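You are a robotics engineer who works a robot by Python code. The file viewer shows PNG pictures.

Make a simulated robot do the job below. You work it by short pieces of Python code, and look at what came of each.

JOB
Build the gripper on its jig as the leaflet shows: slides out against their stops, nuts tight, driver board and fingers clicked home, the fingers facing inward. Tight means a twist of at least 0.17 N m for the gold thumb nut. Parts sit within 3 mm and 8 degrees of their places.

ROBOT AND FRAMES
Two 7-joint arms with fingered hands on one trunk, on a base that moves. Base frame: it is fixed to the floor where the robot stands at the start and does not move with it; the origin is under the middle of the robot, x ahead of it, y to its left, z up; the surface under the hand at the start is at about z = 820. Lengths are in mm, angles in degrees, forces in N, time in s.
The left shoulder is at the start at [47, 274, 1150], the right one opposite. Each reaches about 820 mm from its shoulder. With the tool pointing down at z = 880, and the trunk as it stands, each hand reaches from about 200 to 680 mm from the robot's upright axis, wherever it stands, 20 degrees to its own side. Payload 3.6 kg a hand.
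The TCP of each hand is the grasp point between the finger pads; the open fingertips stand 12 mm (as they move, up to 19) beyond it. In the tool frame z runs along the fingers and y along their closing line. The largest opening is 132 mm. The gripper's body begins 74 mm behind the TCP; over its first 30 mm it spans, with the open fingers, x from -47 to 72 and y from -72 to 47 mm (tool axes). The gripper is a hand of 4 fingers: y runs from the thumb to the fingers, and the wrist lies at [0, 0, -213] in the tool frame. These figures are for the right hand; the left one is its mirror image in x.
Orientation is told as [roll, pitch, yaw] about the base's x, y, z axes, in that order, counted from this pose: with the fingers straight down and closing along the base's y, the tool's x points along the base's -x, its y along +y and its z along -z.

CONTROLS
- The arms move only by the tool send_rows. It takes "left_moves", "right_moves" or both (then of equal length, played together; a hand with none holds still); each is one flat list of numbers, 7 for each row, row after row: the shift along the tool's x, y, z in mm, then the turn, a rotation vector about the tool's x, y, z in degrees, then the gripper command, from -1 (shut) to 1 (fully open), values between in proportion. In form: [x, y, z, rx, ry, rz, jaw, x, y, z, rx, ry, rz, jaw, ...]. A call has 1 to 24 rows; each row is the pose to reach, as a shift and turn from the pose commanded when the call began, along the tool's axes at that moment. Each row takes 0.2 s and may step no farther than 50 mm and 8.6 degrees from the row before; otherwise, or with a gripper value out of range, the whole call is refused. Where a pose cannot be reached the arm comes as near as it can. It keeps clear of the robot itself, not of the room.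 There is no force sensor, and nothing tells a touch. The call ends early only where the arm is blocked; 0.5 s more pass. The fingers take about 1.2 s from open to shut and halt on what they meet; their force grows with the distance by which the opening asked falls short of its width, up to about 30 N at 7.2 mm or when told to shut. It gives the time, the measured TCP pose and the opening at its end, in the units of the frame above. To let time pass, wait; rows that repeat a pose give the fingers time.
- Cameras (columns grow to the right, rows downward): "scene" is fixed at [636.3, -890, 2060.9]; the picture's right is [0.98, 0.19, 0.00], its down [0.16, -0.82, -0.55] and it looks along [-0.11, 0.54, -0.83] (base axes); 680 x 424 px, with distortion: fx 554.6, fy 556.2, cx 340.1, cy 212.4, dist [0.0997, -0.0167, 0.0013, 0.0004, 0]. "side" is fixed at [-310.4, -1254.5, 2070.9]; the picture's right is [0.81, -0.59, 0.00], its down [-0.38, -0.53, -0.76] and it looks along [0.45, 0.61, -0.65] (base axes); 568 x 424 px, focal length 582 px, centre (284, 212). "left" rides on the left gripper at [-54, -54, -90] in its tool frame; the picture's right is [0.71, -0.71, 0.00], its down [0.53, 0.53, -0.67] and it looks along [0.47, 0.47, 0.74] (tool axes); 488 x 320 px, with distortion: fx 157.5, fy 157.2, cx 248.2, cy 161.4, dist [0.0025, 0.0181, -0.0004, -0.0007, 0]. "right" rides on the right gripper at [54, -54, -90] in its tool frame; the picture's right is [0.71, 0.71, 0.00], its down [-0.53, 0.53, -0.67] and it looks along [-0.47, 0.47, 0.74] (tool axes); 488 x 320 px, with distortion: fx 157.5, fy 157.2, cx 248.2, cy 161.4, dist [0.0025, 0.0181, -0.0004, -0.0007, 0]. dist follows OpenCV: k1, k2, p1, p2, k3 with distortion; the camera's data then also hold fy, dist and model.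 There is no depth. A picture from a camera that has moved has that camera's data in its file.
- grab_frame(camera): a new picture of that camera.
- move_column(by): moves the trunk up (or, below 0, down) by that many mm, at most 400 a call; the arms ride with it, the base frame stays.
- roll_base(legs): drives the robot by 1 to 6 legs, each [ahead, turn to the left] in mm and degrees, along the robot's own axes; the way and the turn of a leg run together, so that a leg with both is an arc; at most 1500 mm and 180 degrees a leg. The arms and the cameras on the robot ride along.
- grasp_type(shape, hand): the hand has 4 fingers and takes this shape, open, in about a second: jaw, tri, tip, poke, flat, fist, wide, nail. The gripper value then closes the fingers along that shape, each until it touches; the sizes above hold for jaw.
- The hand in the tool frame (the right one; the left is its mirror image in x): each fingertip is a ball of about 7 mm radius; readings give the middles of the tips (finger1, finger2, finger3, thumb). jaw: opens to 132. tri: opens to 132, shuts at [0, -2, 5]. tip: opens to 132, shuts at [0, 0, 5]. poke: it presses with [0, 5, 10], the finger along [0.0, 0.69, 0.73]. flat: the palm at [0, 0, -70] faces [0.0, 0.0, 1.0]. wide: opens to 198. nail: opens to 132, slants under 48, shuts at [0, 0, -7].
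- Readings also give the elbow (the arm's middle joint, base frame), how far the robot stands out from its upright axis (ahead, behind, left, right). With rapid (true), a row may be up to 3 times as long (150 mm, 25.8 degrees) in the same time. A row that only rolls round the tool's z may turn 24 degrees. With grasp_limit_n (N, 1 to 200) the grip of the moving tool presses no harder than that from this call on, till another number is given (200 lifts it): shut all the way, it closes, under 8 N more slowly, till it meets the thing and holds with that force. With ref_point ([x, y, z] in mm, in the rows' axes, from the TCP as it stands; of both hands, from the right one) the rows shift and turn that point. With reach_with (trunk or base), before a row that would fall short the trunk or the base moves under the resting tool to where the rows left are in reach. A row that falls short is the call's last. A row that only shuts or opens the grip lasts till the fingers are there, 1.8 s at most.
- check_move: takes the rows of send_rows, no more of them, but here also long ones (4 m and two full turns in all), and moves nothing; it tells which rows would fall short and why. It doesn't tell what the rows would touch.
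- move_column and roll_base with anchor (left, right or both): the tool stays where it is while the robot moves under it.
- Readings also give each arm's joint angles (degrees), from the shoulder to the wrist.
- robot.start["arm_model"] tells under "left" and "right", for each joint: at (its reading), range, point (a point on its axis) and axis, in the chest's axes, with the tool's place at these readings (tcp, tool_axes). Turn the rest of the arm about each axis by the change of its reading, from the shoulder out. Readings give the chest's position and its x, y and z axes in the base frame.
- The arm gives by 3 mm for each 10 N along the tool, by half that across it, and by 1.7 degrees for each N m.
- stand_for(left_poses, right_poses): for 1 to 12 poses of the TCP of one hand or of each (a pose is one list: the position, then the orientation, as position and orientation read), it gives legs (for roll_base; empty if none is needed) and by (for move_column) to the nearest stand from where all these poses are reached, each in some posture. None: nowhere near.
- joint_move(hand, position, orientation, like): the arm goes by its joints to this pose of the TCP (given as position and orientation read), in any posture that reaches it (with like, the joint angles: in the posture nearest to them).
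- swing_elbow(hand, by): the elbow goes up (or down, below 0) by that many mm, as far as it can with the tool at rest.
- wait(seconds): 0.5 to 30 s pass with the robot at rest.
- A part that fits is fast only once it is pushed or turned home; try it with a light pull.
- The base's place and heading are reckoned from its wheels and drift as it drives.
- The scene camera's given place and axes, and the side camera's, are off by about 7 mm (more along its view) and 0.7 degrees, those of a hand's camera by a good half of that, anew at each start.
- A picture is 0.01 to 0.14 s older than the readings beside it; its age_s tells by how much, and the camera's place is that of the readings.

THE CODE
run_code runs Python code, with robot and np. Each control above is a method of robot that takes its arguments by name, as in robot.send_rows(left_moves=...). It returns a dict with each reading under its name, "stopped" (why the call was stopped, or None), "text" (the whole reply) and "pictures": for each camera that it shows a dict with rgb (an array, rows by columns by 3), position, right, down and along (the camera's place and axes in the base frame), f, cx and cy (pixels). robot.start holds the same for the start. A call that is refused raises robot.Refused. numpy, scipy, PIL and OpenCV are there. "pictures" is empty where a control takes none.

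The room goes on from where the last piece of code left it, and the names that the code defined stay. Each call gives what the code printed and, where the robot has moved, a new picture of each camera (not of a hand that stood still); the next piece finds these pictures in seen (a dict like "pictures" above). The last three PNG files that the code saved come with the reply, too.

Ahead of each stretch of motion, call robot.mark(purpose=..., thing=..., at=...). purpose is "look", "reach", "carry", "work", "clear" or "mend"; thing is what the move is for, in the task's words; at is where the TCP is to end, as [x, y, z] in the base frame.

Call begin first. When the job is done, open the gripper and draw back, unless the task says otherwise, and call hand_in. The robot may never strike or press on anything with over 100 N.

Request:
begin()

```text
The code runs in /workdir/runs/start0.
t: 0.0
left_position: [417.4, -40.0, 1165.4]
left_orientation: [0.0, 0.0, 0.0]
left_grip_width: 131.9
left_shape: jaw
left_fingertips: [[-73.1, 0.2, 4.5], [0.5, 73.2, 4.9], [72.8, -0.1, 4.9], [0.3, -73.5, 4.8]]
left_joint angles: [114.6, 18.5, -58.4, 65.6, -74.7, 110.6, -12.8]
left_elbow: [330.5, 215.2, 1271.3]
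right_position: [343.6, -323.7, 1138.7]
right_orientation: [0.0, 0.1, -0.1]
right_grip_width: 131.7
right_shape: jaw
right_fingertips: [[72.0, -0.3, 5.1], [0.8, 71.8, 4.8], [-72.6, 0.1, 4.9], [-0.1, -73.5, 5.2]]
right_joint angles: [82.3, 81.7, -37.8, 116.5, 118.5, -115.2, -27.1]
right_elbow: [206.1, -535.4, 1218.4]
trunk travel left (down, up): [-400.0, 276.0]
robot x, y, heading: [-0.7, 1.1, 0.1]
stands out: [498.0, 257.0, 345.0, 608.0]
chest position: [9.6, -0.2, 1122.6]
chest axes: [[0.9992, 0.0, -0.0389], [0.0, 1.0, 0.0001], [0.0389, -0.0001, 0.9992]]
at 0 s; pictures: scene, right, left, side
```

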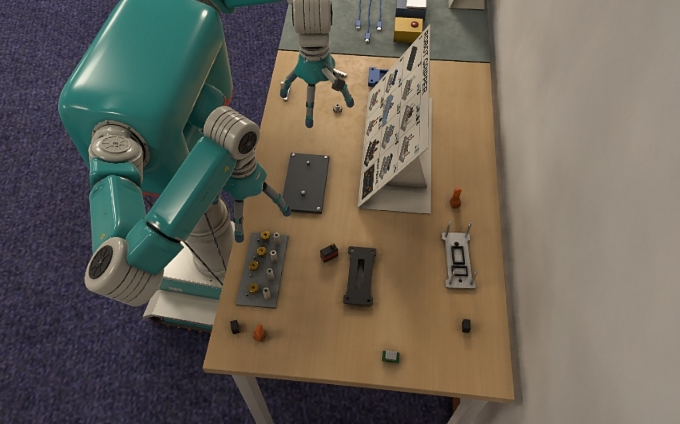

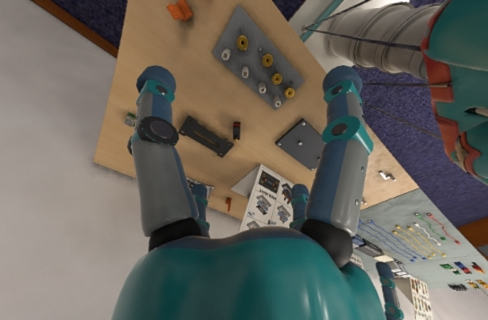

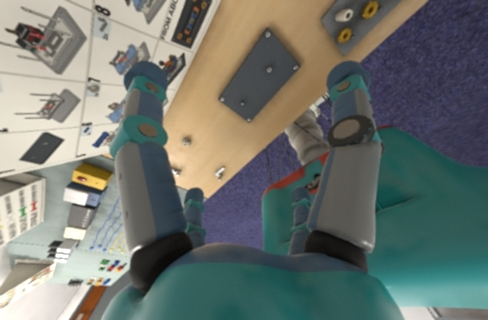

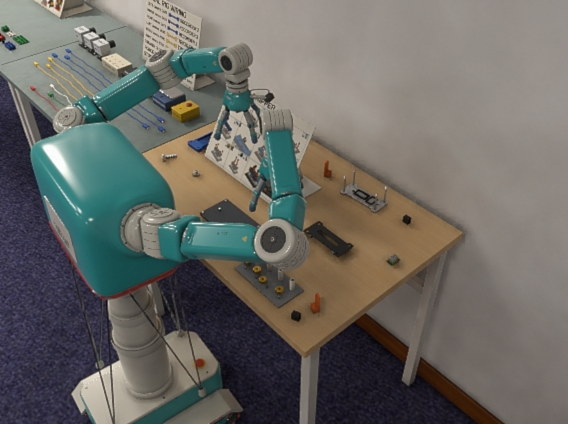

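```python
import numpy as np, cv2, os, pickle
from PIL import Image
print(robot.start.keys())
P=robot.start['pictures']
for k,v in P.items(): print(k,{a:(b if a!='rgb' else b.shape) for a,b in v.items()})
print(robot.start['arm_model'])
def crop(pic,box,s,name):
    im=pic['rgb'] if isinstance(pic,dict) else pic
    x0,y0,x1,y1=box
    c=cv2.resize(im[y0:y1,x0:x1],None,fx=s,fy=s,interpolation=cv2.INTER_CUBIC)
    Image.fromarray(c).save(name)
crop(P['scene'],(330,15,460,225),6,'a.png')
crop(P['scene'],(200,140,510,390),4,'b.png')
crop(P['left'],(0,0,488,320),3,'c.png')
print(os.getcwd())
```

```text
dict_keys(['stopped', 'text', 't', 'left_position', 'left_orientation', 'left_grip_width', 'left_shape', 'left_fingertips', 'left_joint angles', 'left_elbow', 'right_position', 'right_orientation', 'right_grip_width', 'right_shape', 'right_fingertips', 'right_joint angles', 'right_elbow', 'trunk travel left (down, up)', 'robot x, y, heading', 'stands out', 'chest position', 'chest axes', 'pictures', 'arm_model'])
scene {'position': array([ 636.3, -890. , 2060.9]), 'right': array([0.9815, 0.1917, 0.    ]), 'down': array([ 0.1595, -0.8165, -0.5549]), 'along': array([-0.1064,  0.5446, -0.8319]), 'f': 554.6, 'cx': 340.1, 'cy': 212.4, 'fy': 556.2, 'dist': array([ 0.0997, -0.0167,  0.0013,  0.0004,  0.    ]), 'model': 'radial', 'age_s': 0.069, 'rgb': (424, 680, 3)}
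right {'position': array([ 288.9, -377.3, 1228.1]), 'right': array([-0.7068,  0.7074,  0.002 ]), 'down': array([0.527 , 0.5247, 0.6685]), 'along': array([ 0.4718,  0.4736, -0.7436]), 'f': 157.5, 'cx': 248.2, 'cy': 161.4, 'fy': 157.2, 'dist': array([ 0.0025,  0.0181, -0.0004, -0.0007,  0.    ]), 'model': 'radial', 'age_s': 0.029, 'rgb': (320, 488, 3)}
left {'position': array([ 472.5,  -92.2, 1256.1]), 'right': array([-0.7075, -0.7067,  0.0018]), 'down': array([-0.5242,  0.5265,  0.6693]), 'along': array([-0.474 ,  0.4726, -0.7429]), 'f': 157.5, 'cx': 248.2, 'cy': 161.4, 'fy': 157.2, 'dist': array([ 0.0025,  0.0181, -0.0004, -0.0007,  0.    ]), 'model': 'radial', 'age_s': 0.017, 'rgb': (320, 488, 3)}
side {'position': array([ -310.4, -1254.5,  2070.9]), 'right': array([ 0.8085, -0.5886,  0.    ]), 'down': array([-0.3842, -0.5278, -0.7575]), 'along': array([ 0.4458,  0.6124, -0.6528]), 'f': 582.5, 'cx': 284.0, 'cy': 212.0, 'age_s': 0.054, 'rgb': (424, 568, 3)}
{'left': {'at': [114.63, 18.52, -58.42, 65.59, -74.73, 110.6, -12.76], 'range': [[-66.0, 170.0], [-23.0, 147.0], [-147.0, 147.0], [2.0, 144.0], [-164.0, 164.0], [-115.0, 115.0], [-172.0, 172.0]], 'point': [[19.0, 214.6, 1.5], [37.2, 274.3, 28.7], [122.2, 264.8, 66.7], [314.8, 214.9, 161.4], [359.1, 139.6, 202.8], [396.9, -39.2, 273.3], [399.0, -39.2, 218.3]], 'axis': [[0.0003, -0.9554, -0.2955], [-0.4176, -0.2686, 0.868], [-0.9084, 0.1009, -0.4058], [0.367, -0.2729, -0.8893], [-0.1929, 0.9129, -0.3597], [0.9745, 0.221, 0.0382], [-0.0391, 0.0001, 0.9992]], 'slides': [False, False, False, False, False, False, False], 'tcp': [405.2, -39.2, 60.6], 'tool_axes': [[-0.9992, -0.0001, -0.0391], [-0.0001, 1.0, -0.0001], [0.0391, -0.0001, -0.9992]]}, 'right': {'at': [82.33, 81.7, -37.8, 116.49, 118.5, -115.23, -27.07], 'range':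 [[-66.0, 170.0], [-23.0, 147.0], [-147.0, 147.0], [2.0, 144.0], [-164.0, 164.0], [-115.0, 115.0], [-172.0, 172.0]], 'point': [[19.0, -214.5, 1.5], [38.9, -277.4, 18.1], [78.8, -359.7, 38.0], [190.9, -538.3, 101.9], [246.9, -481.0, 156.0], [324.2, -323.3, 242.6], [326.3, -323.3, 187.7]], 'axis': [[-0.0003, -0.9553, 0.2956], [-0.1327, -0.2929, -0.9469], [0.4263, -0.8793, 0.2123], [-0.6257, -0.1171, 0.7712], [0.3946, 0.8053, 0.4424], [0.8899, -0.4549, 0.0342], [0.0388, 0.0006, -0.9993]], 'slides': [False, False, False, False, False, False, False], 'tcp': [332.4, -323.2, 29.9], 'tool_axes': [[-0.9993, -0.0003, -0.0388], [-0.0003, 1.0, 0.0006], [0.0388, 0.0006, -0.9993]]}}
/workdir/runs/start0
at 0 s; pictures: a.png, b.png, c.png
```

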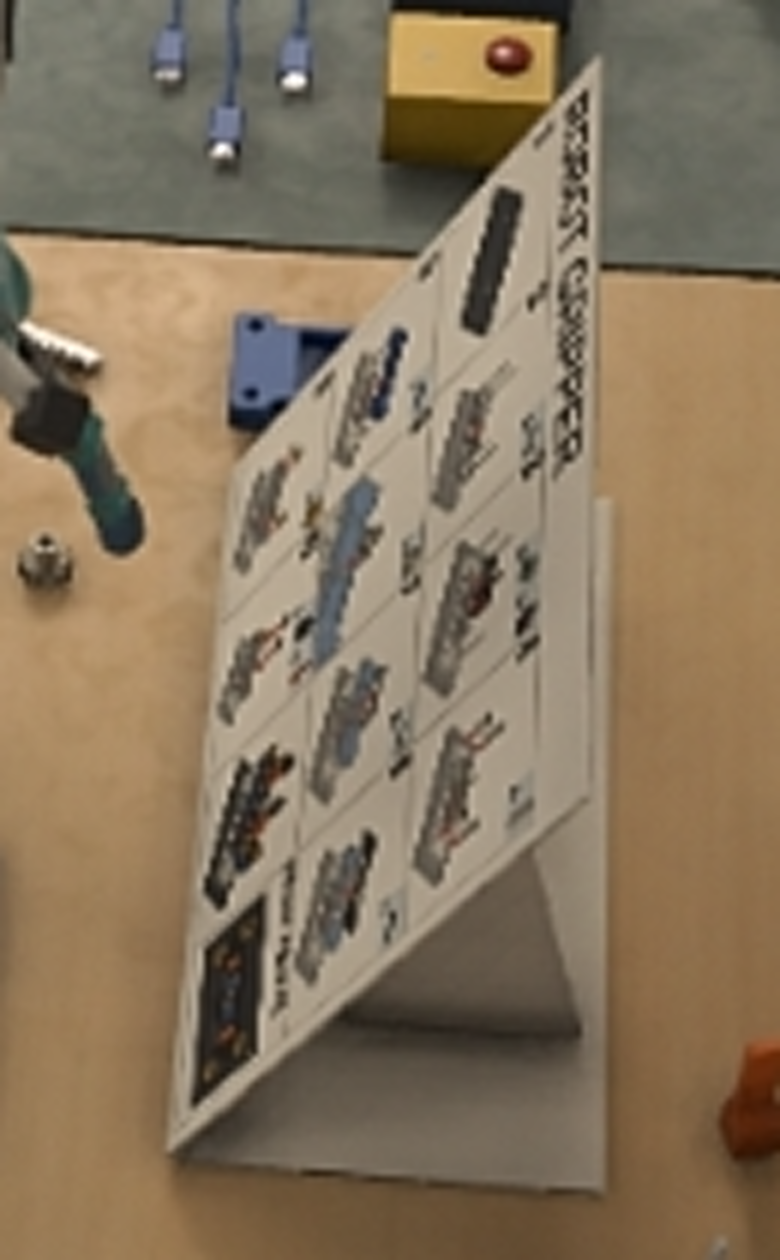

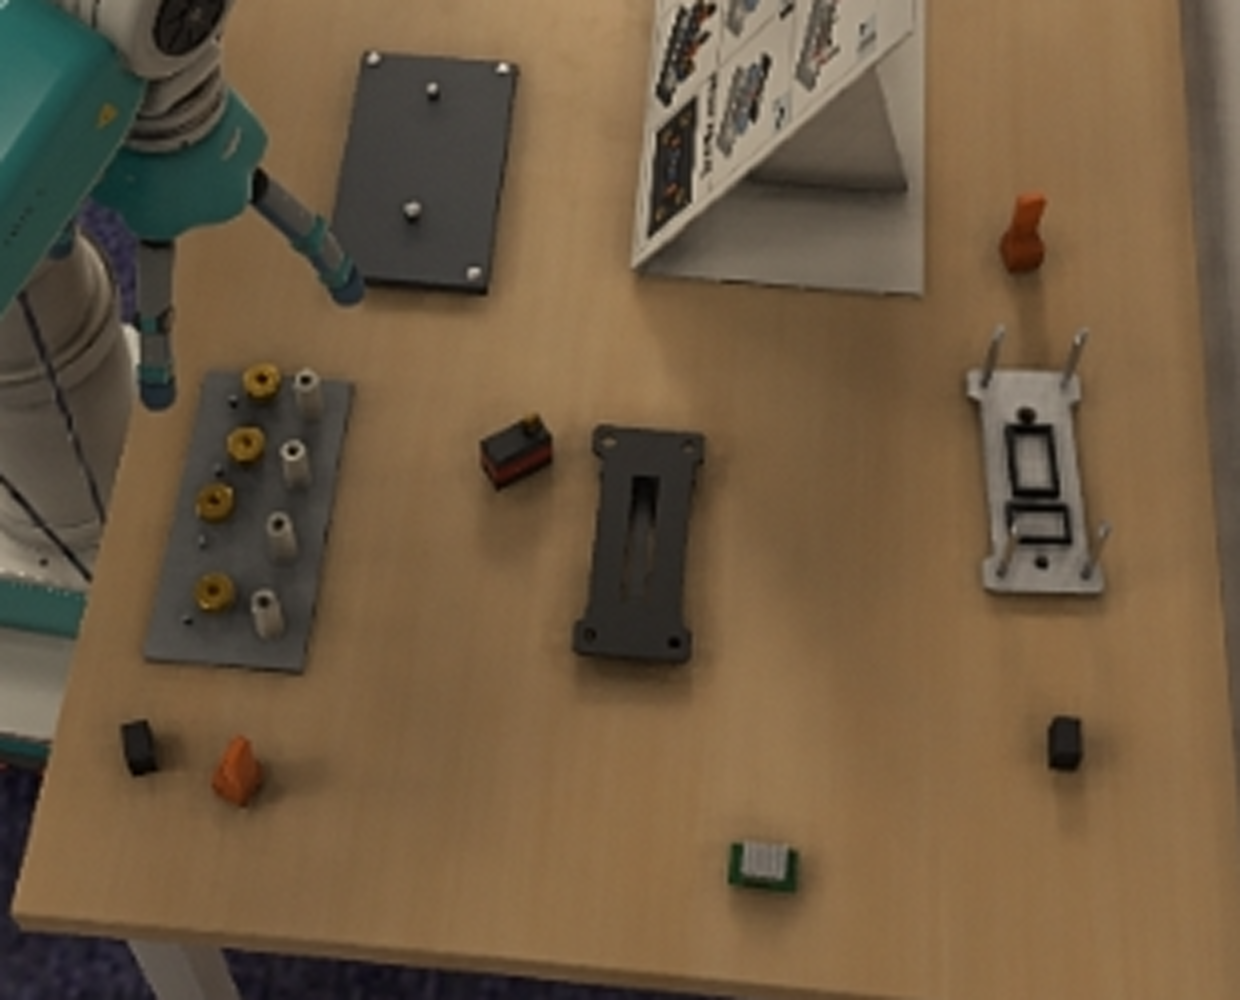

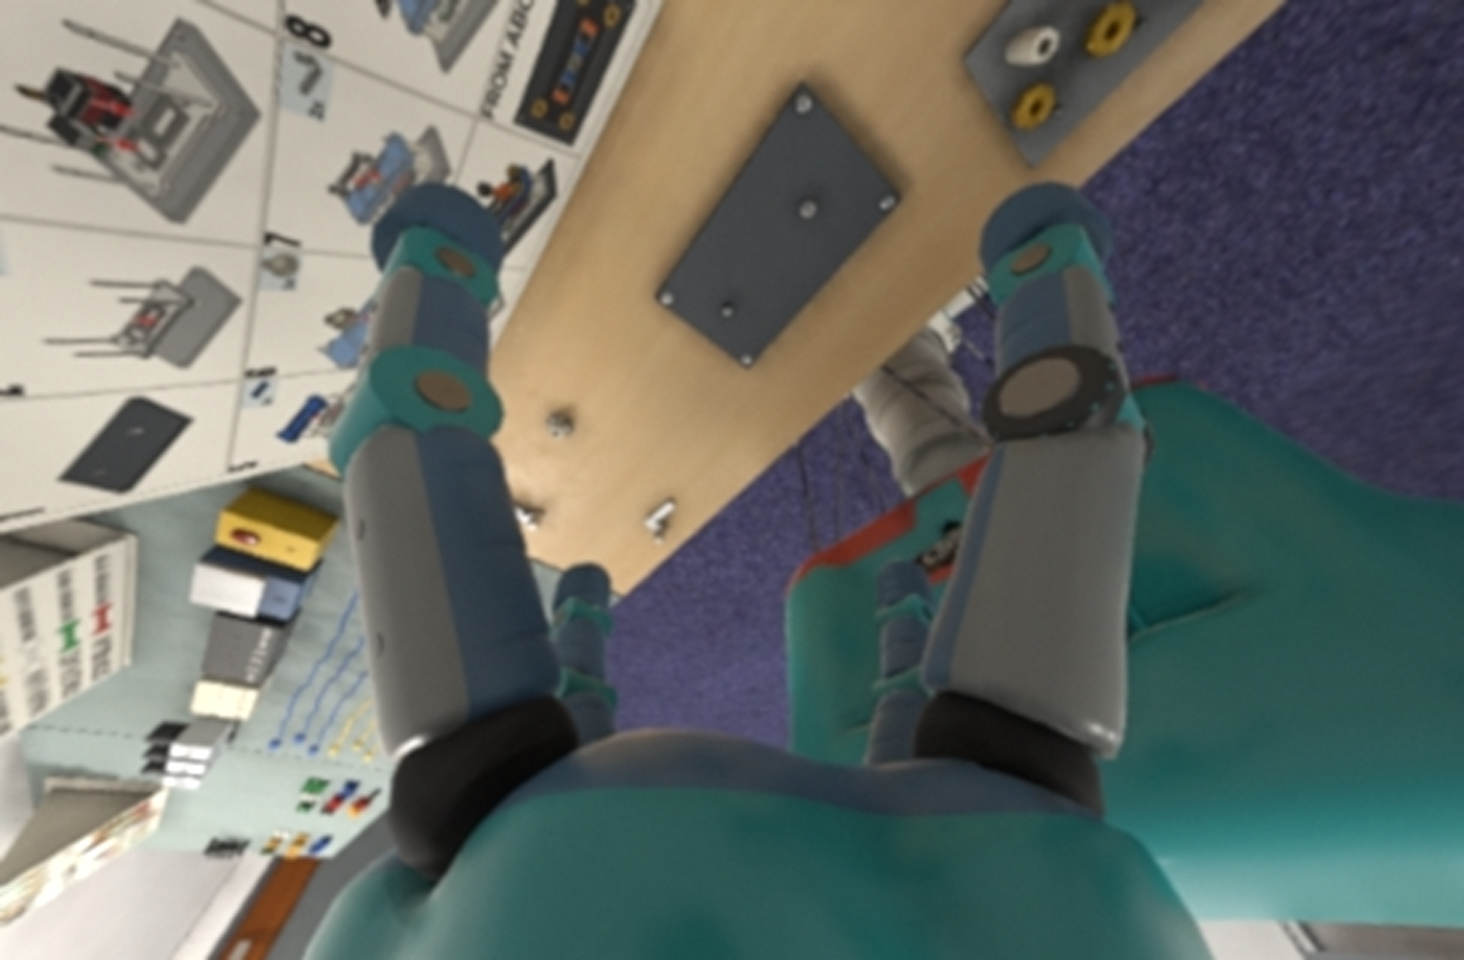

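```python
from scipy.spatial.transform import Rotation as Rot
from scipy.optimize import least_squares
def camR(c): return np.array([c['right'],c['down'],c['along']],float)
def camK(c): return np.array([[c['f'],0,c['cx']],[0,c.get('fy',c['f']),c['cy']],[0,0,1.]])
def camD(c): return np.array(c.get('dist',np.zeros(5)),float)
def proj(c,X):
    X=np.asarray(X,float); sh=X.shape[:-1]
    Y=(X.reshape(-1,3)-c['position'])@camR(c).T
    z=np.where(Y[:,2]>1e-3,Y[:,2],np.nan)
    x=Y[:,0]/z;y=Y[:,1]/z
    k1,k2,p1,p2,k3=camD(c); r2=x*x+y*y; g=1+k1*r2+k2*r2**2+k3*r2**3
    xd=x*g+2*p1*x*y+p2*(r2+2*x*x); yd=y*g+p1*(r2+2*y*y)+2*p2*x*y
    K=camK(c)
    return np.stack([K[0,0]*xd+K[0,2],K[1,1]*yd+K[1,2]],-1).reshape(*sh,2)
def ray(c,uv):
    uv=np.asarray(uv,float).reshape(-1,1,2)
    n=cv2.undistortPointsIter(uv,camK(c),camD(c),None,None,(cv2.TERM_CRITERIA_COUNT|cv2.TERM_CRITERIA_EPS,100,1e-9)).reshape(-1,2)
    d=np.c_[n,np.ones(len(n))]@camR(c)
    return d/np.linalg.norm(d,axis=1,keepdims=True)
def onz(c,uv,z):
    d=ray(c,uv); t=(z-c['position'][2])/d[:,2]
    return (c['position']+d*t[:,None]).squeeze()
def tri(obs):
    A=np.zeros((3,3));b=np.zeros(3)
    for c,uv in obs:
        d=ray(c,uv)[0];M=np.eye(3)-np.outer(d,d);A+=M;b+=M@c['position']
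    X=np.linalg.solve(A,b)
    return X,[np.round(proj(c,X)-uv,1) for c,uv in obs]
def plane_img(c,O,U,V,w,h,s):
    # O top-left, U,V unit vectors, s px/mm
    u,v=np.meshgrid((np.arange(int(w*s))+.5)/s,(np.arange(int(h*s))+.5)/s)
    X=np.asarray(O,float)+u[...,None]*np.asarray(U,float)+v[...,None]*np.asarray(V,float)
    p=np.nan_to_num(proj(c,X),nan=-100).astype(np.float32)
    return cv2.remap(c['rgb'],p[...,0],p[...,1],cv2.INTER_CUBIC)
def ortho(c,x0,x1,y0,y1,z,s,name=None,grid=50,gain=1.0):
    # picture: up = +x, left = +y
    im=plane_img(c,[x1,y1,z],[0,-1,0],[-1,0,0],y1-y0,x1-x0,s)
    if gain!=1: im=(255*(im/255.)**(1/gain)).astype(np.uint8)
    im=np.ascontiguousarray(im)
    if grid:
        for x in np.arange(np.ceil(x0/grid)*grid,x1,grid):
            r=int((x1-x)*s); cv2.line(im,(0,r),(12,r),(255,255,0),1); cv2.putText(im,str(int(x)),(14,r+4),0,0.4,(255,255,0),1)
            for y in np.arange(np.ceil(y0/grid)*grid,y1,grid):
                cv2.drawMarker(im,(int((y1-y)*s),r),(0,255,255),cv2.MARKER_CROSS,5,1)
        for y in np.arange(np.ceil(y0/grid)*grid,y1,grid):
            cc=int((y1-y)*s); cv2.line(im,(cc,0),(cc,12),(255,255,0),1); cv2.putText(im,str(int(y)),(cc-14,24),0,0.4,(255,255,0),1)
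    if name: Image.fromarray(im).save(name)
    return im
ortho(P['scene'],200,900,-700,400,820,1.4,'a.png')
ortho(P['side'],200,900,-700,400,820,1.4,'b.png')
crop(P['side'],(140,90,470,360),4,'c.png')
```

```text
at 0 s; pictures: a.png, b.png, c.png
```

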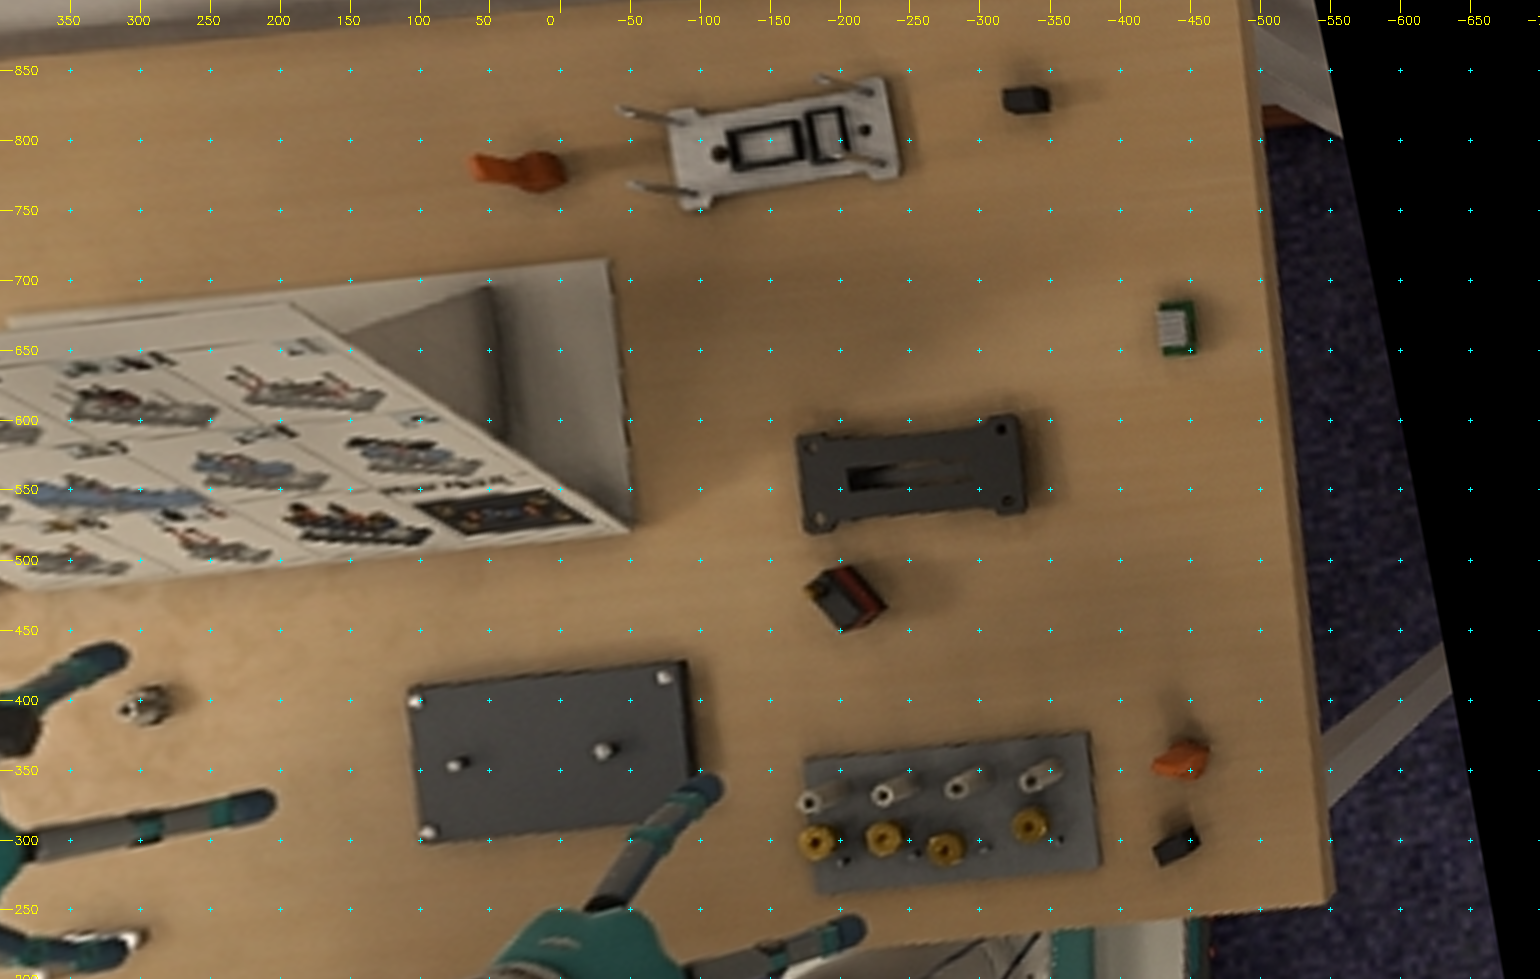

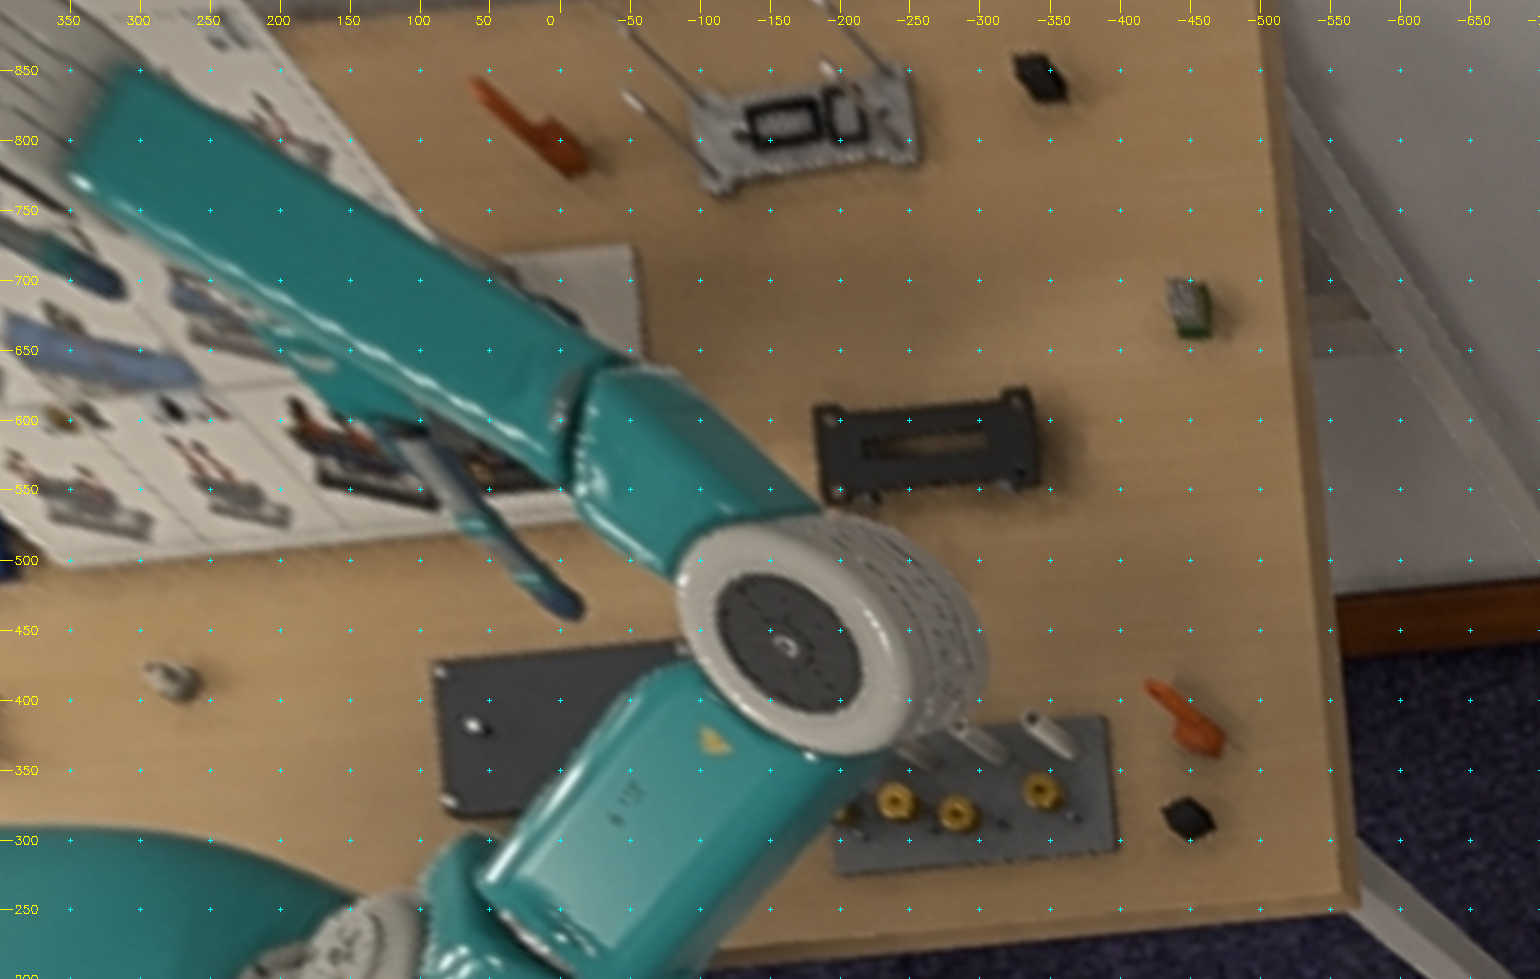

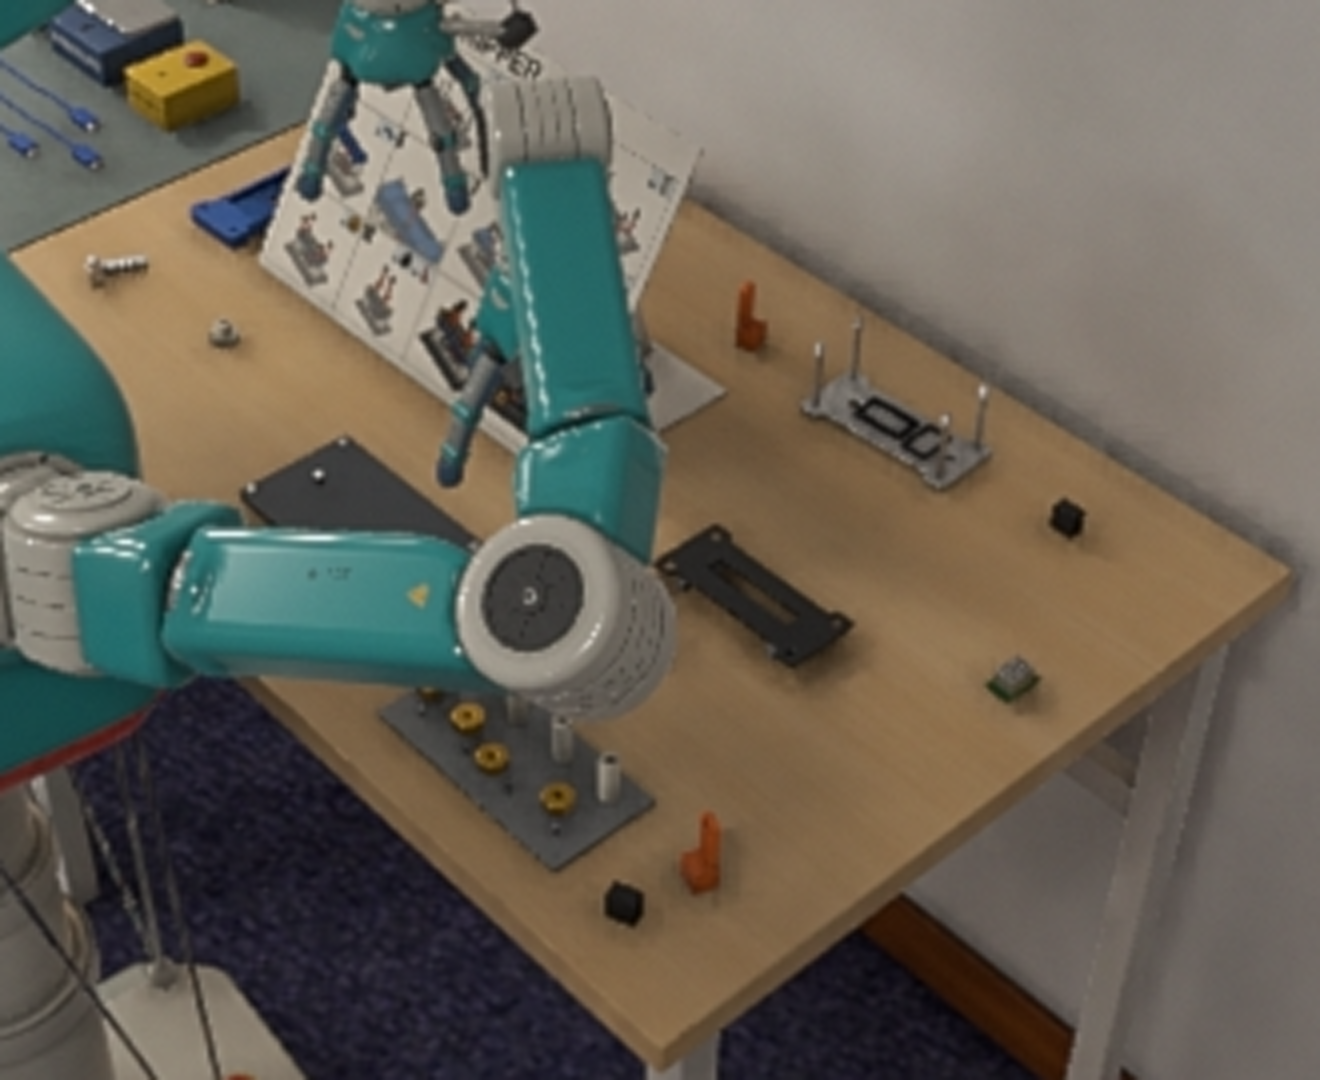

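```python
TR=tri([(P['scene'],(427.7,148.3)),(P['side'],(315.75,127))]);print(TR)
BL=tri([(P['scene'],(369.2,92.5)),(P['side'],(205.5,155.5))]);print(BL)
for nm,a,b in [('nut',(200+213/4,140+592/4),(140+557/4,90+797/4)),('tablecorner',(200+17/4,140+915/4),(140+662/4,90+1043/4)),('stand',(200+922/4,140+293/4),(140+724/4,90+391/4)),('jigscrew',(200+373/4,140+59/4),(140+252/4,90+488/4))]:
    print(nm,tri([(P['scene'],(a[0]-.4,a[1]-.4)),(P['side'],(b[0]-.4,b[1]-.4))]))
br=onz(P['scene'],(358,206),822); bl=onz(P['scene'],(369.2,92.5),822); print(br,bl)
U=(br-bl)/np.linalg.norm(br-bl); 
n=np.array([-U[1],U[0],0])
# top right on the ray, in the vertical plane through br
d=ray(P['scene'],(427.7,148.3))[0]; t=((br-P['scene']['position'])@U)/(d@U); tr=P['scene']['position']+t*d; print(tr)
V=(br-tr); H=np.linalg.norm(V); V/=H; W=np.linalg.norm(br-bl); O=bl-V*H; print(W,H,O,U,V)
LF=(O,U,V,W,H)
for k,nm in [('scene','a.png'),('left','b.png'),('side','c.png')]:
    Image.fromarray(plane_img(P[k],O-U*10-V*10,U,V,W+20,H+20,3)).save(nm)
```

```text
(array([ 675.57302592,  -59.03524892, 1094.49629873]), [array([0.3, 3.5]), array([-1.6, -2. ])])
(array([487.07288485, 342.74851971, 840.44757933]), [array([0.3, 4.1]), array([-2. , -2.7])])
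nut (array([ 319.75501557, -355.54551539,  847.31350933]), [array([0.3, 2.9]), array([-1.9, -1.7])])
tablecorner (array([ 262.2972037 , -553.46026337,  826.70125993]), [array([0.1, 2.3]), array([-1.5, -1.2])])
stand (array([716.03599337, -49.08046665, 830.05853952]), [array([0.4, 3. ]), array([-1.6, -1.7])])
jigscrew (array([315.70312079,  62.43847114, 845.99423068]), [array([0.3, 3. ]), array([-1.7, -2. ])])
[521.40032905 -49.30132651 822.        ] [480.93053162 378.73004986 822.        ]
[ 674.33554691  -34.84150504 1078.36937752]
429.9403024396593 298.8704151130528 [ 633.86574948  393.18987134 1078.36937752] [ 0.09412888 -0.99556002  0.        ] [-0.5117108  -0.04838158 -0.85779443]
at 0 s; pictures: a.png, b.png, c.png
```

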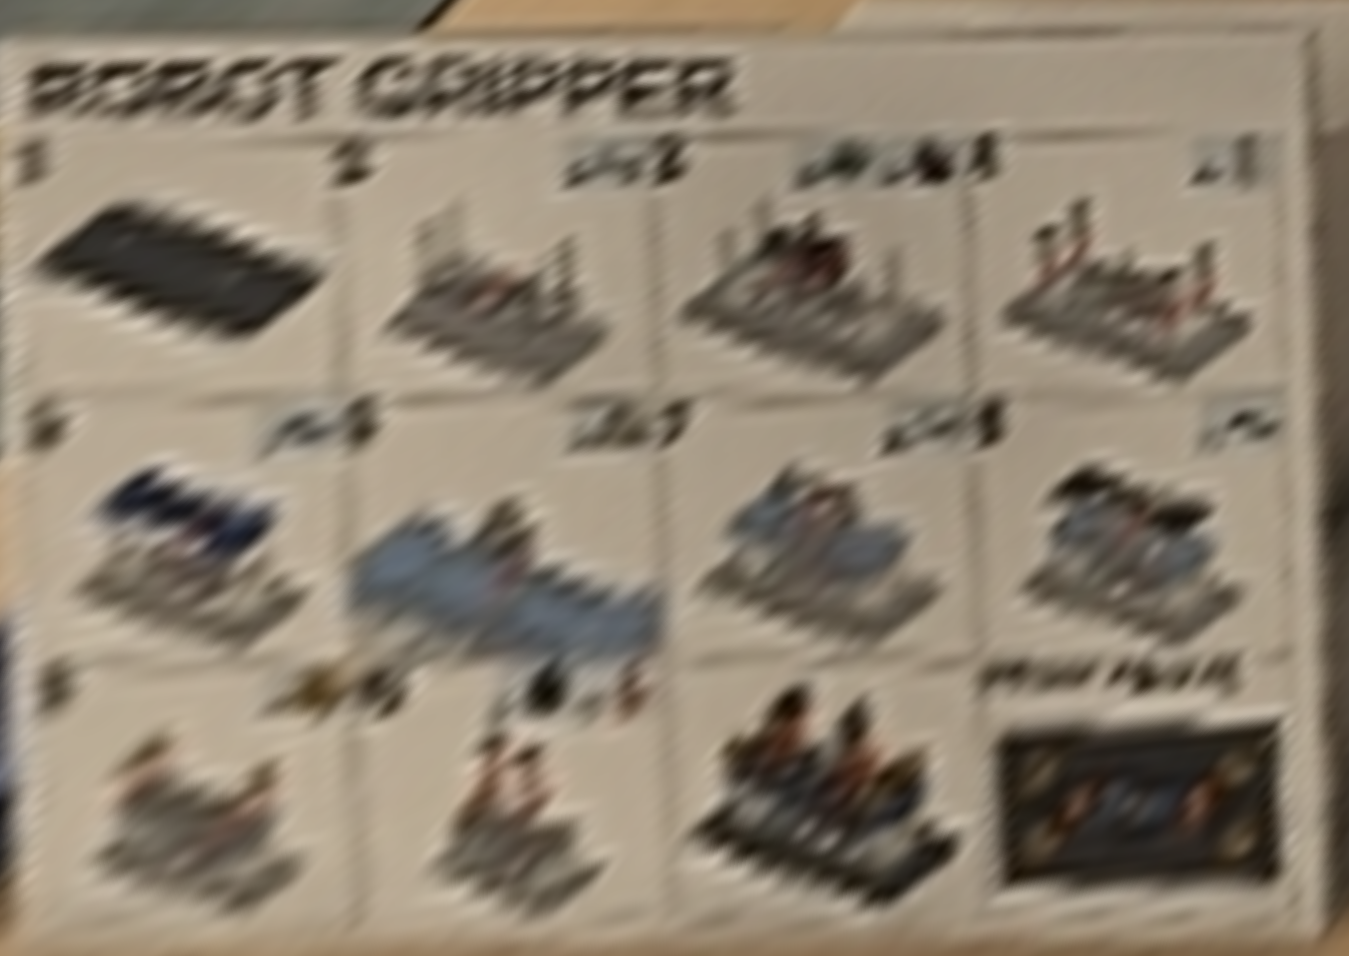

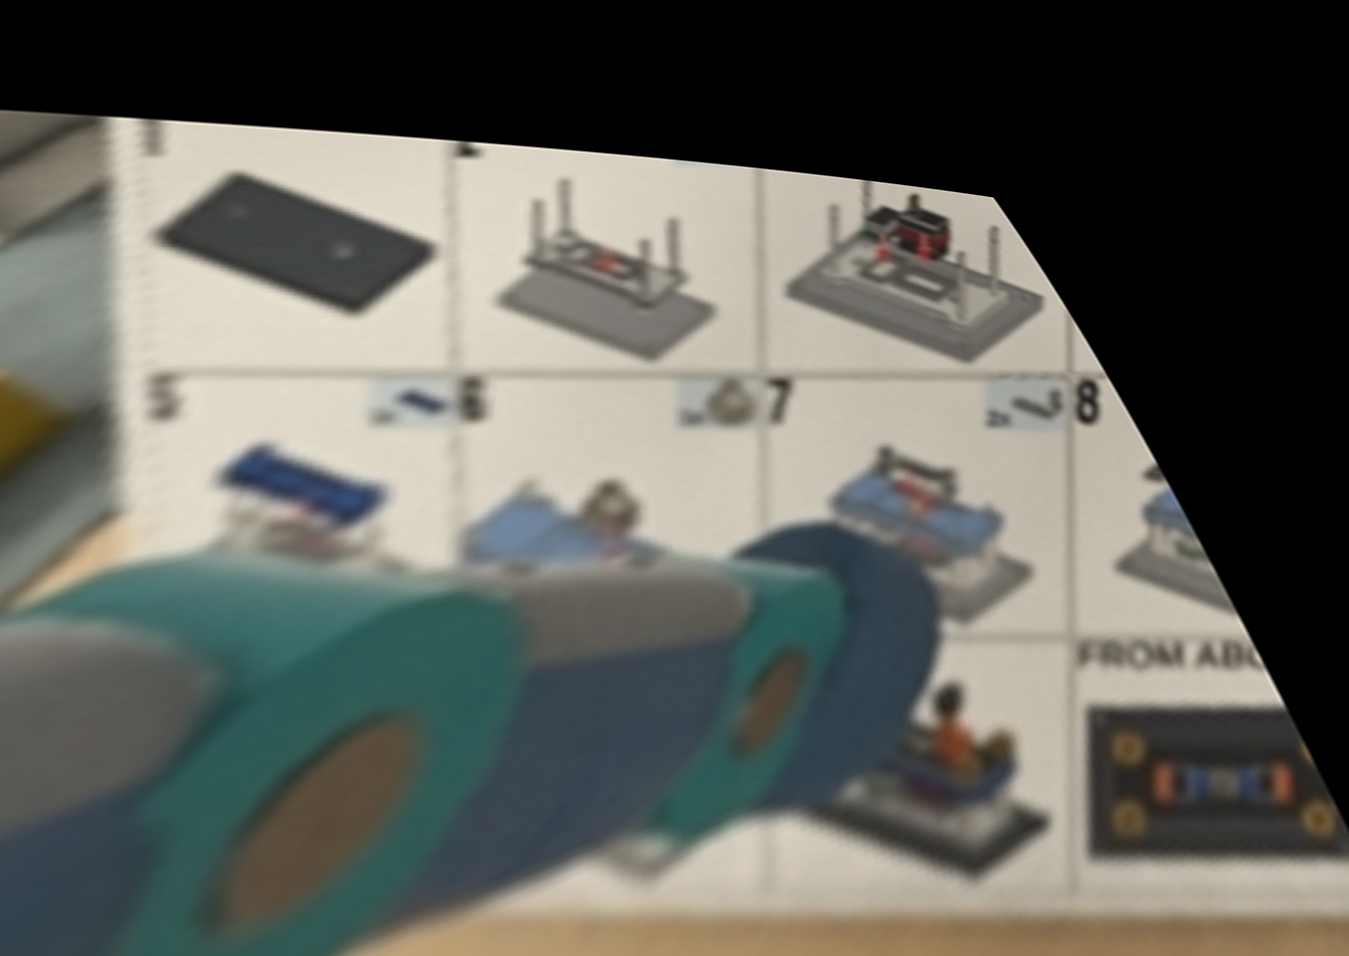

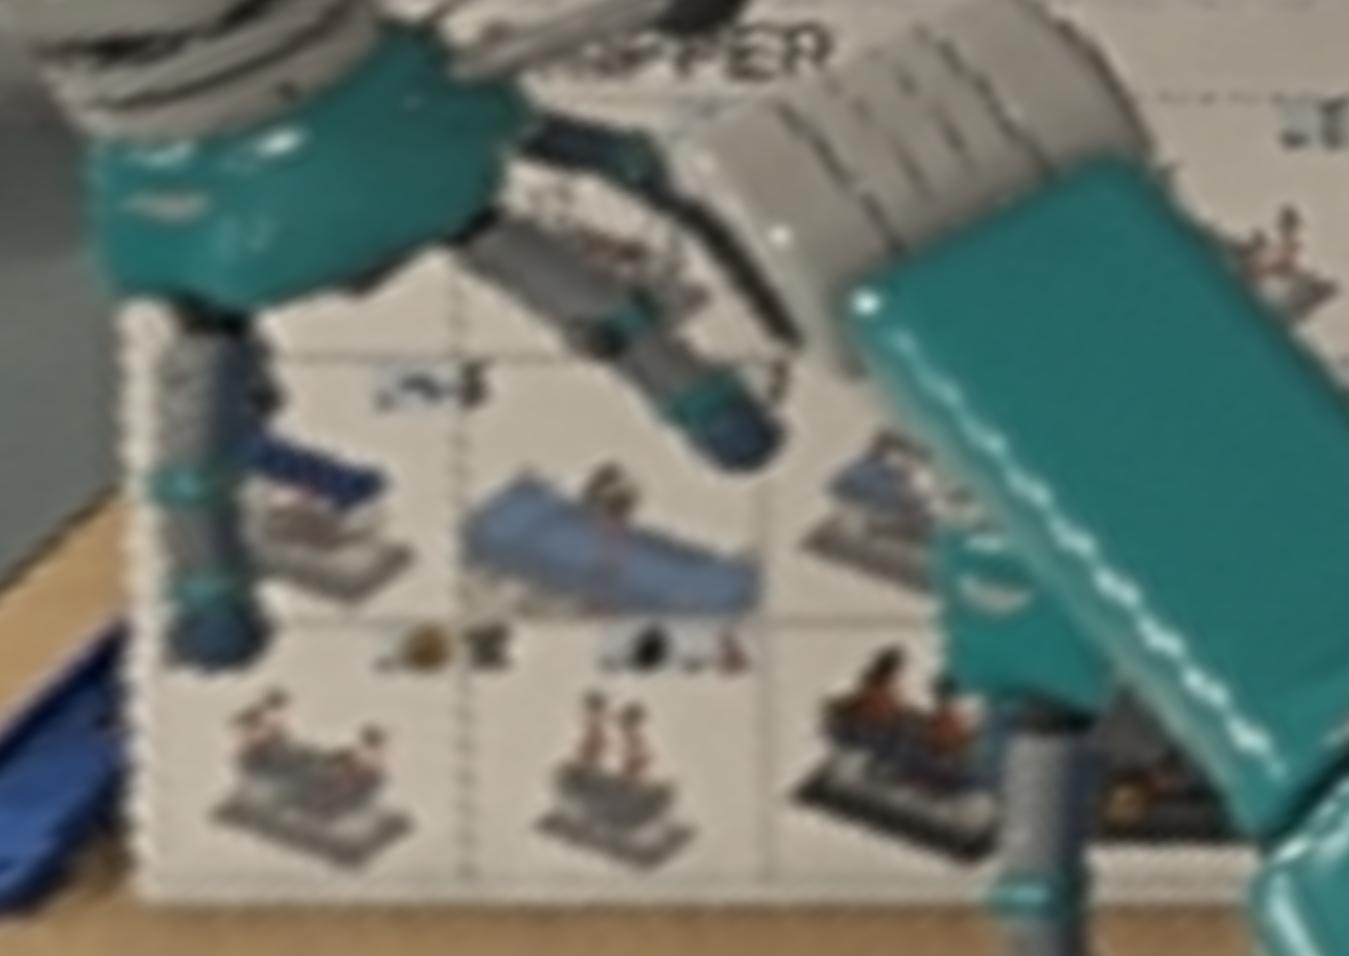

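```python
import time
R0=np.diag([-1.,1,-1])
def Rof(o): return Rot.from_euler('xyz',o,degrees=True).as_matrix()@R0
def oof(R): return Rot.from_matrix(R@R0.T).as_euler('xyz',degrees=True)
S=robot.start
for nm,h,p in [('base','right',[797,-160,835]),('pad2','right',[828,-335,835]),('fing','right',[777,0,850]),('board','right',[665,-440,830]),('jig','right',[360,10,850]),('jigL','left',[360,10,850]),('blue','left',[570,430,835]),('rack','left',[230,330,830]),('pad1','right',[295,-450,830]),('nut','right',[300,-200,840])]:
    for yaw in (0,):
        r=robot.stand_for(**{h+'_poses':[p+[0,0,yaw]]})
        print(nm,yaw,r['text'].replace('\n',' | '))
help(robot.send_rows)
print([a for a in dir(robot) if not a.startswith('_')])
```

```text
base 0 legs: [[75.0, 0.0], [0.0, 60.0]] | by: 0.0
pad2 0 legs: [[0.0, -63.4], [167.7, 0.0], [0.0, 123.4]] | by: -100.0
fing 0 legs: [[75.0, 0.0], [0.0, 60.0]] | by: 0.0
board 0 legs: [[0.0, -45.0], [106.1, 0.0], [0.0, 60.0]] | by: -100.0
jig 0 legs: [] | by: 0.0
jigL 0 legs: [] | by: 0.0
blue 0 legs: [[75.0, 0.0]] | by: 0.0
rack 0 legs: [] | by: 0.0
pad1 0 legs: [] | by: 0.0
nut 0 legs: [] | by: 0.0
Help on function call in module __main__:

call(**given)

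['Refused', 'start']
at 0 s; pictures: scene, side
```

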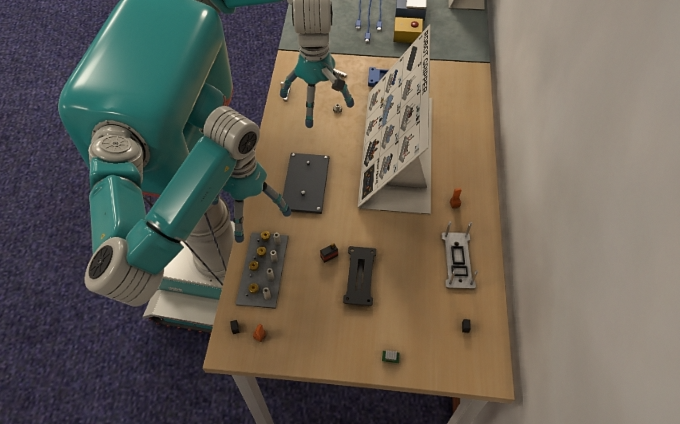

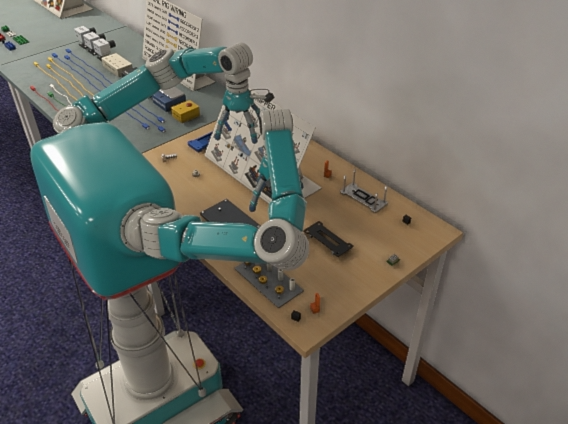

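```python
crop(P['side'],(0,100,330,424),3.5,'a.png')
crop(P['right'],(0,0,488,320),3,'b.png')
crop(P['scene'],(40,0,300,350),3.3,'c.png')
AM=S['arm_model']
def fk_chest(h,q,full=False):
    m=AM[h]; R=np.eye(3); t=np.zeros(3); pts=[];axs=[]
    for i in range(7):
        a=np.array(m['axis'][i]);a=a/np.linalg.norm(a);p=np.array(m['point'][i])
        pts.append(R@p+t);axs.append(R@a)
        Ri=Rot.from_rotvec(a*np.radians(q[i]-m['at'][i])).as_matrix()
        t=R@(p-Ri@p)+t; R=R@Ri
    T=R@np.array(m['tcp'])+t; Rt=R@np.array(m['tool_axes']).T
    return (T,Rt,np.array(pts),np.array(axs)) if full else (T,Rt)
def chest(st): return np.array(st['chest position']),np.array(st['chest axes']).T
for h in('left','right'):
    T,Rt,pts,_=fk_chest(h,S[h+'_joint angles'],True); cp,cR=chest(S)
    print(h,cp+cR@T,oof(cR@Rt),np.round(cp+pts@cR.T))
def rows_rel(p0,R_0,poses):
    out=[]
    for p,R,g in poses:
        out+=list(R_0.T@(np.asarray(p,float)-p0))+list(Rot.from_matrix(R_0.T@R).as_rotvec(degrees=True))+[g]
    return [float(round(v,4)) for v in out]
CMD={h:(np.array(S[h+'_position'],float),Rof(S[h+'_orientation'])) for h in('left','right')}
for p,o in [([797,-160,835],[0,0,0]),([797,-160,835],[0,-30,0]),([665,-440,830],[0,0,0]),([560,-250,840],[0,0,0])]:
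    r=robot.check_move(right_moves=rows_rel(*CMD['right'],[(p,Rof(o),1)]))
    print(p,o,r['text'])
```

```text
left [ 416.62266076  -39.53500564 1167.19065064] [-0.01328785  0.04925102 -0.07007208] [[  29.  214. 1123.]
 [  48.  274. 1150.]
 [ 134.  265. 1184.]
 [ 330.  215. 1271.]
 [ 376.  139. 1311.]
 [ 417.  -40. 1380.]
 [ 417.  -40. 1325.]]
right [ 342.91085814 -323.34106106 1139.33737781] [0.0608703  0.01974583 0.04548053] [[  29. -215. 1123.]
 [  49. -278. 1139.]
 [  90. -360. 1157.]
 [ 204. -539. 1217.]
 [ 262. -481. 1269.]
 [ 343. -324. 1352.]
 [ 343. -324. 1297.]]
[797, -160, 835] [0, 0, 0] right hand would fall short: row 1 (row 1: the arm is stretched; short by 187.0 mm and 0.0 degrees; no clear posture reaches the last pose from here; it does with the base 200.0 mm ahead and 0.0 to the left and the trunk moved by -150.0; with reach_with the robot looks for a place from which the rows are in reach)
right fingertips at the last pose, as now bent (base frame): [[724.0, -158.0, 831.0], [796.0, -86.0, 831.0], [868.0, -158.0, 832.0], [796.0, -231.0, 831.0]]
[797, -160, 835] [0, -30, 0] right hand would fall short: row 1 (row 1: the arm is stretched; short by 77.0 mm and 5.0 degrees; no clear posture reaches the last pose from here; it does with the base 100.0 mm ahead and 0.0 to the left and the trunk moved by -150.0; with reach_with the robot looks for a place from which the rows are in reach)
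right fingertips at the last pose, as now bent (base frame): [[736.0, -158.0, 796.0], [798.0, -86.0, 832.0], [861.0, -158.0, 868.0], [799.0, -231.0, 832.0]]
[665, -440, 830] [0, 0, 0] right hand would fall short: row 1 (row 1: the arm is stretched; short by 52.0 mm and 0.0 degrees; no clear posture reaches the last pose from here; it does with the base 100.0 mm ahead and 0.0 to the left; it does with the tool turned by [0.0, -30.0, 0.0] degrees about the base axes; with reach_with the robot looks for a place from which the rows are in reach)
right fingertips at the last pose, as now bent (base frame): [[592.0, -439.0, 826.0], [664.0, -367.0, 826.0], [736.0, -438.0, 826.0], [665.0, -512.0, 826.0]]
[560, -250, 840] [0, 0, 0] every row is in reach
right fingertips at the last pose, as now bent (base frame): [[487.0, -249.0, 836.0], [559.0, -177.0, 836.0], [631.0, -249.0, 836.0], [559.0, -322.0, 836.0]]
at 0 s; pictures: scene, side, a.png, b.png, c.png
```

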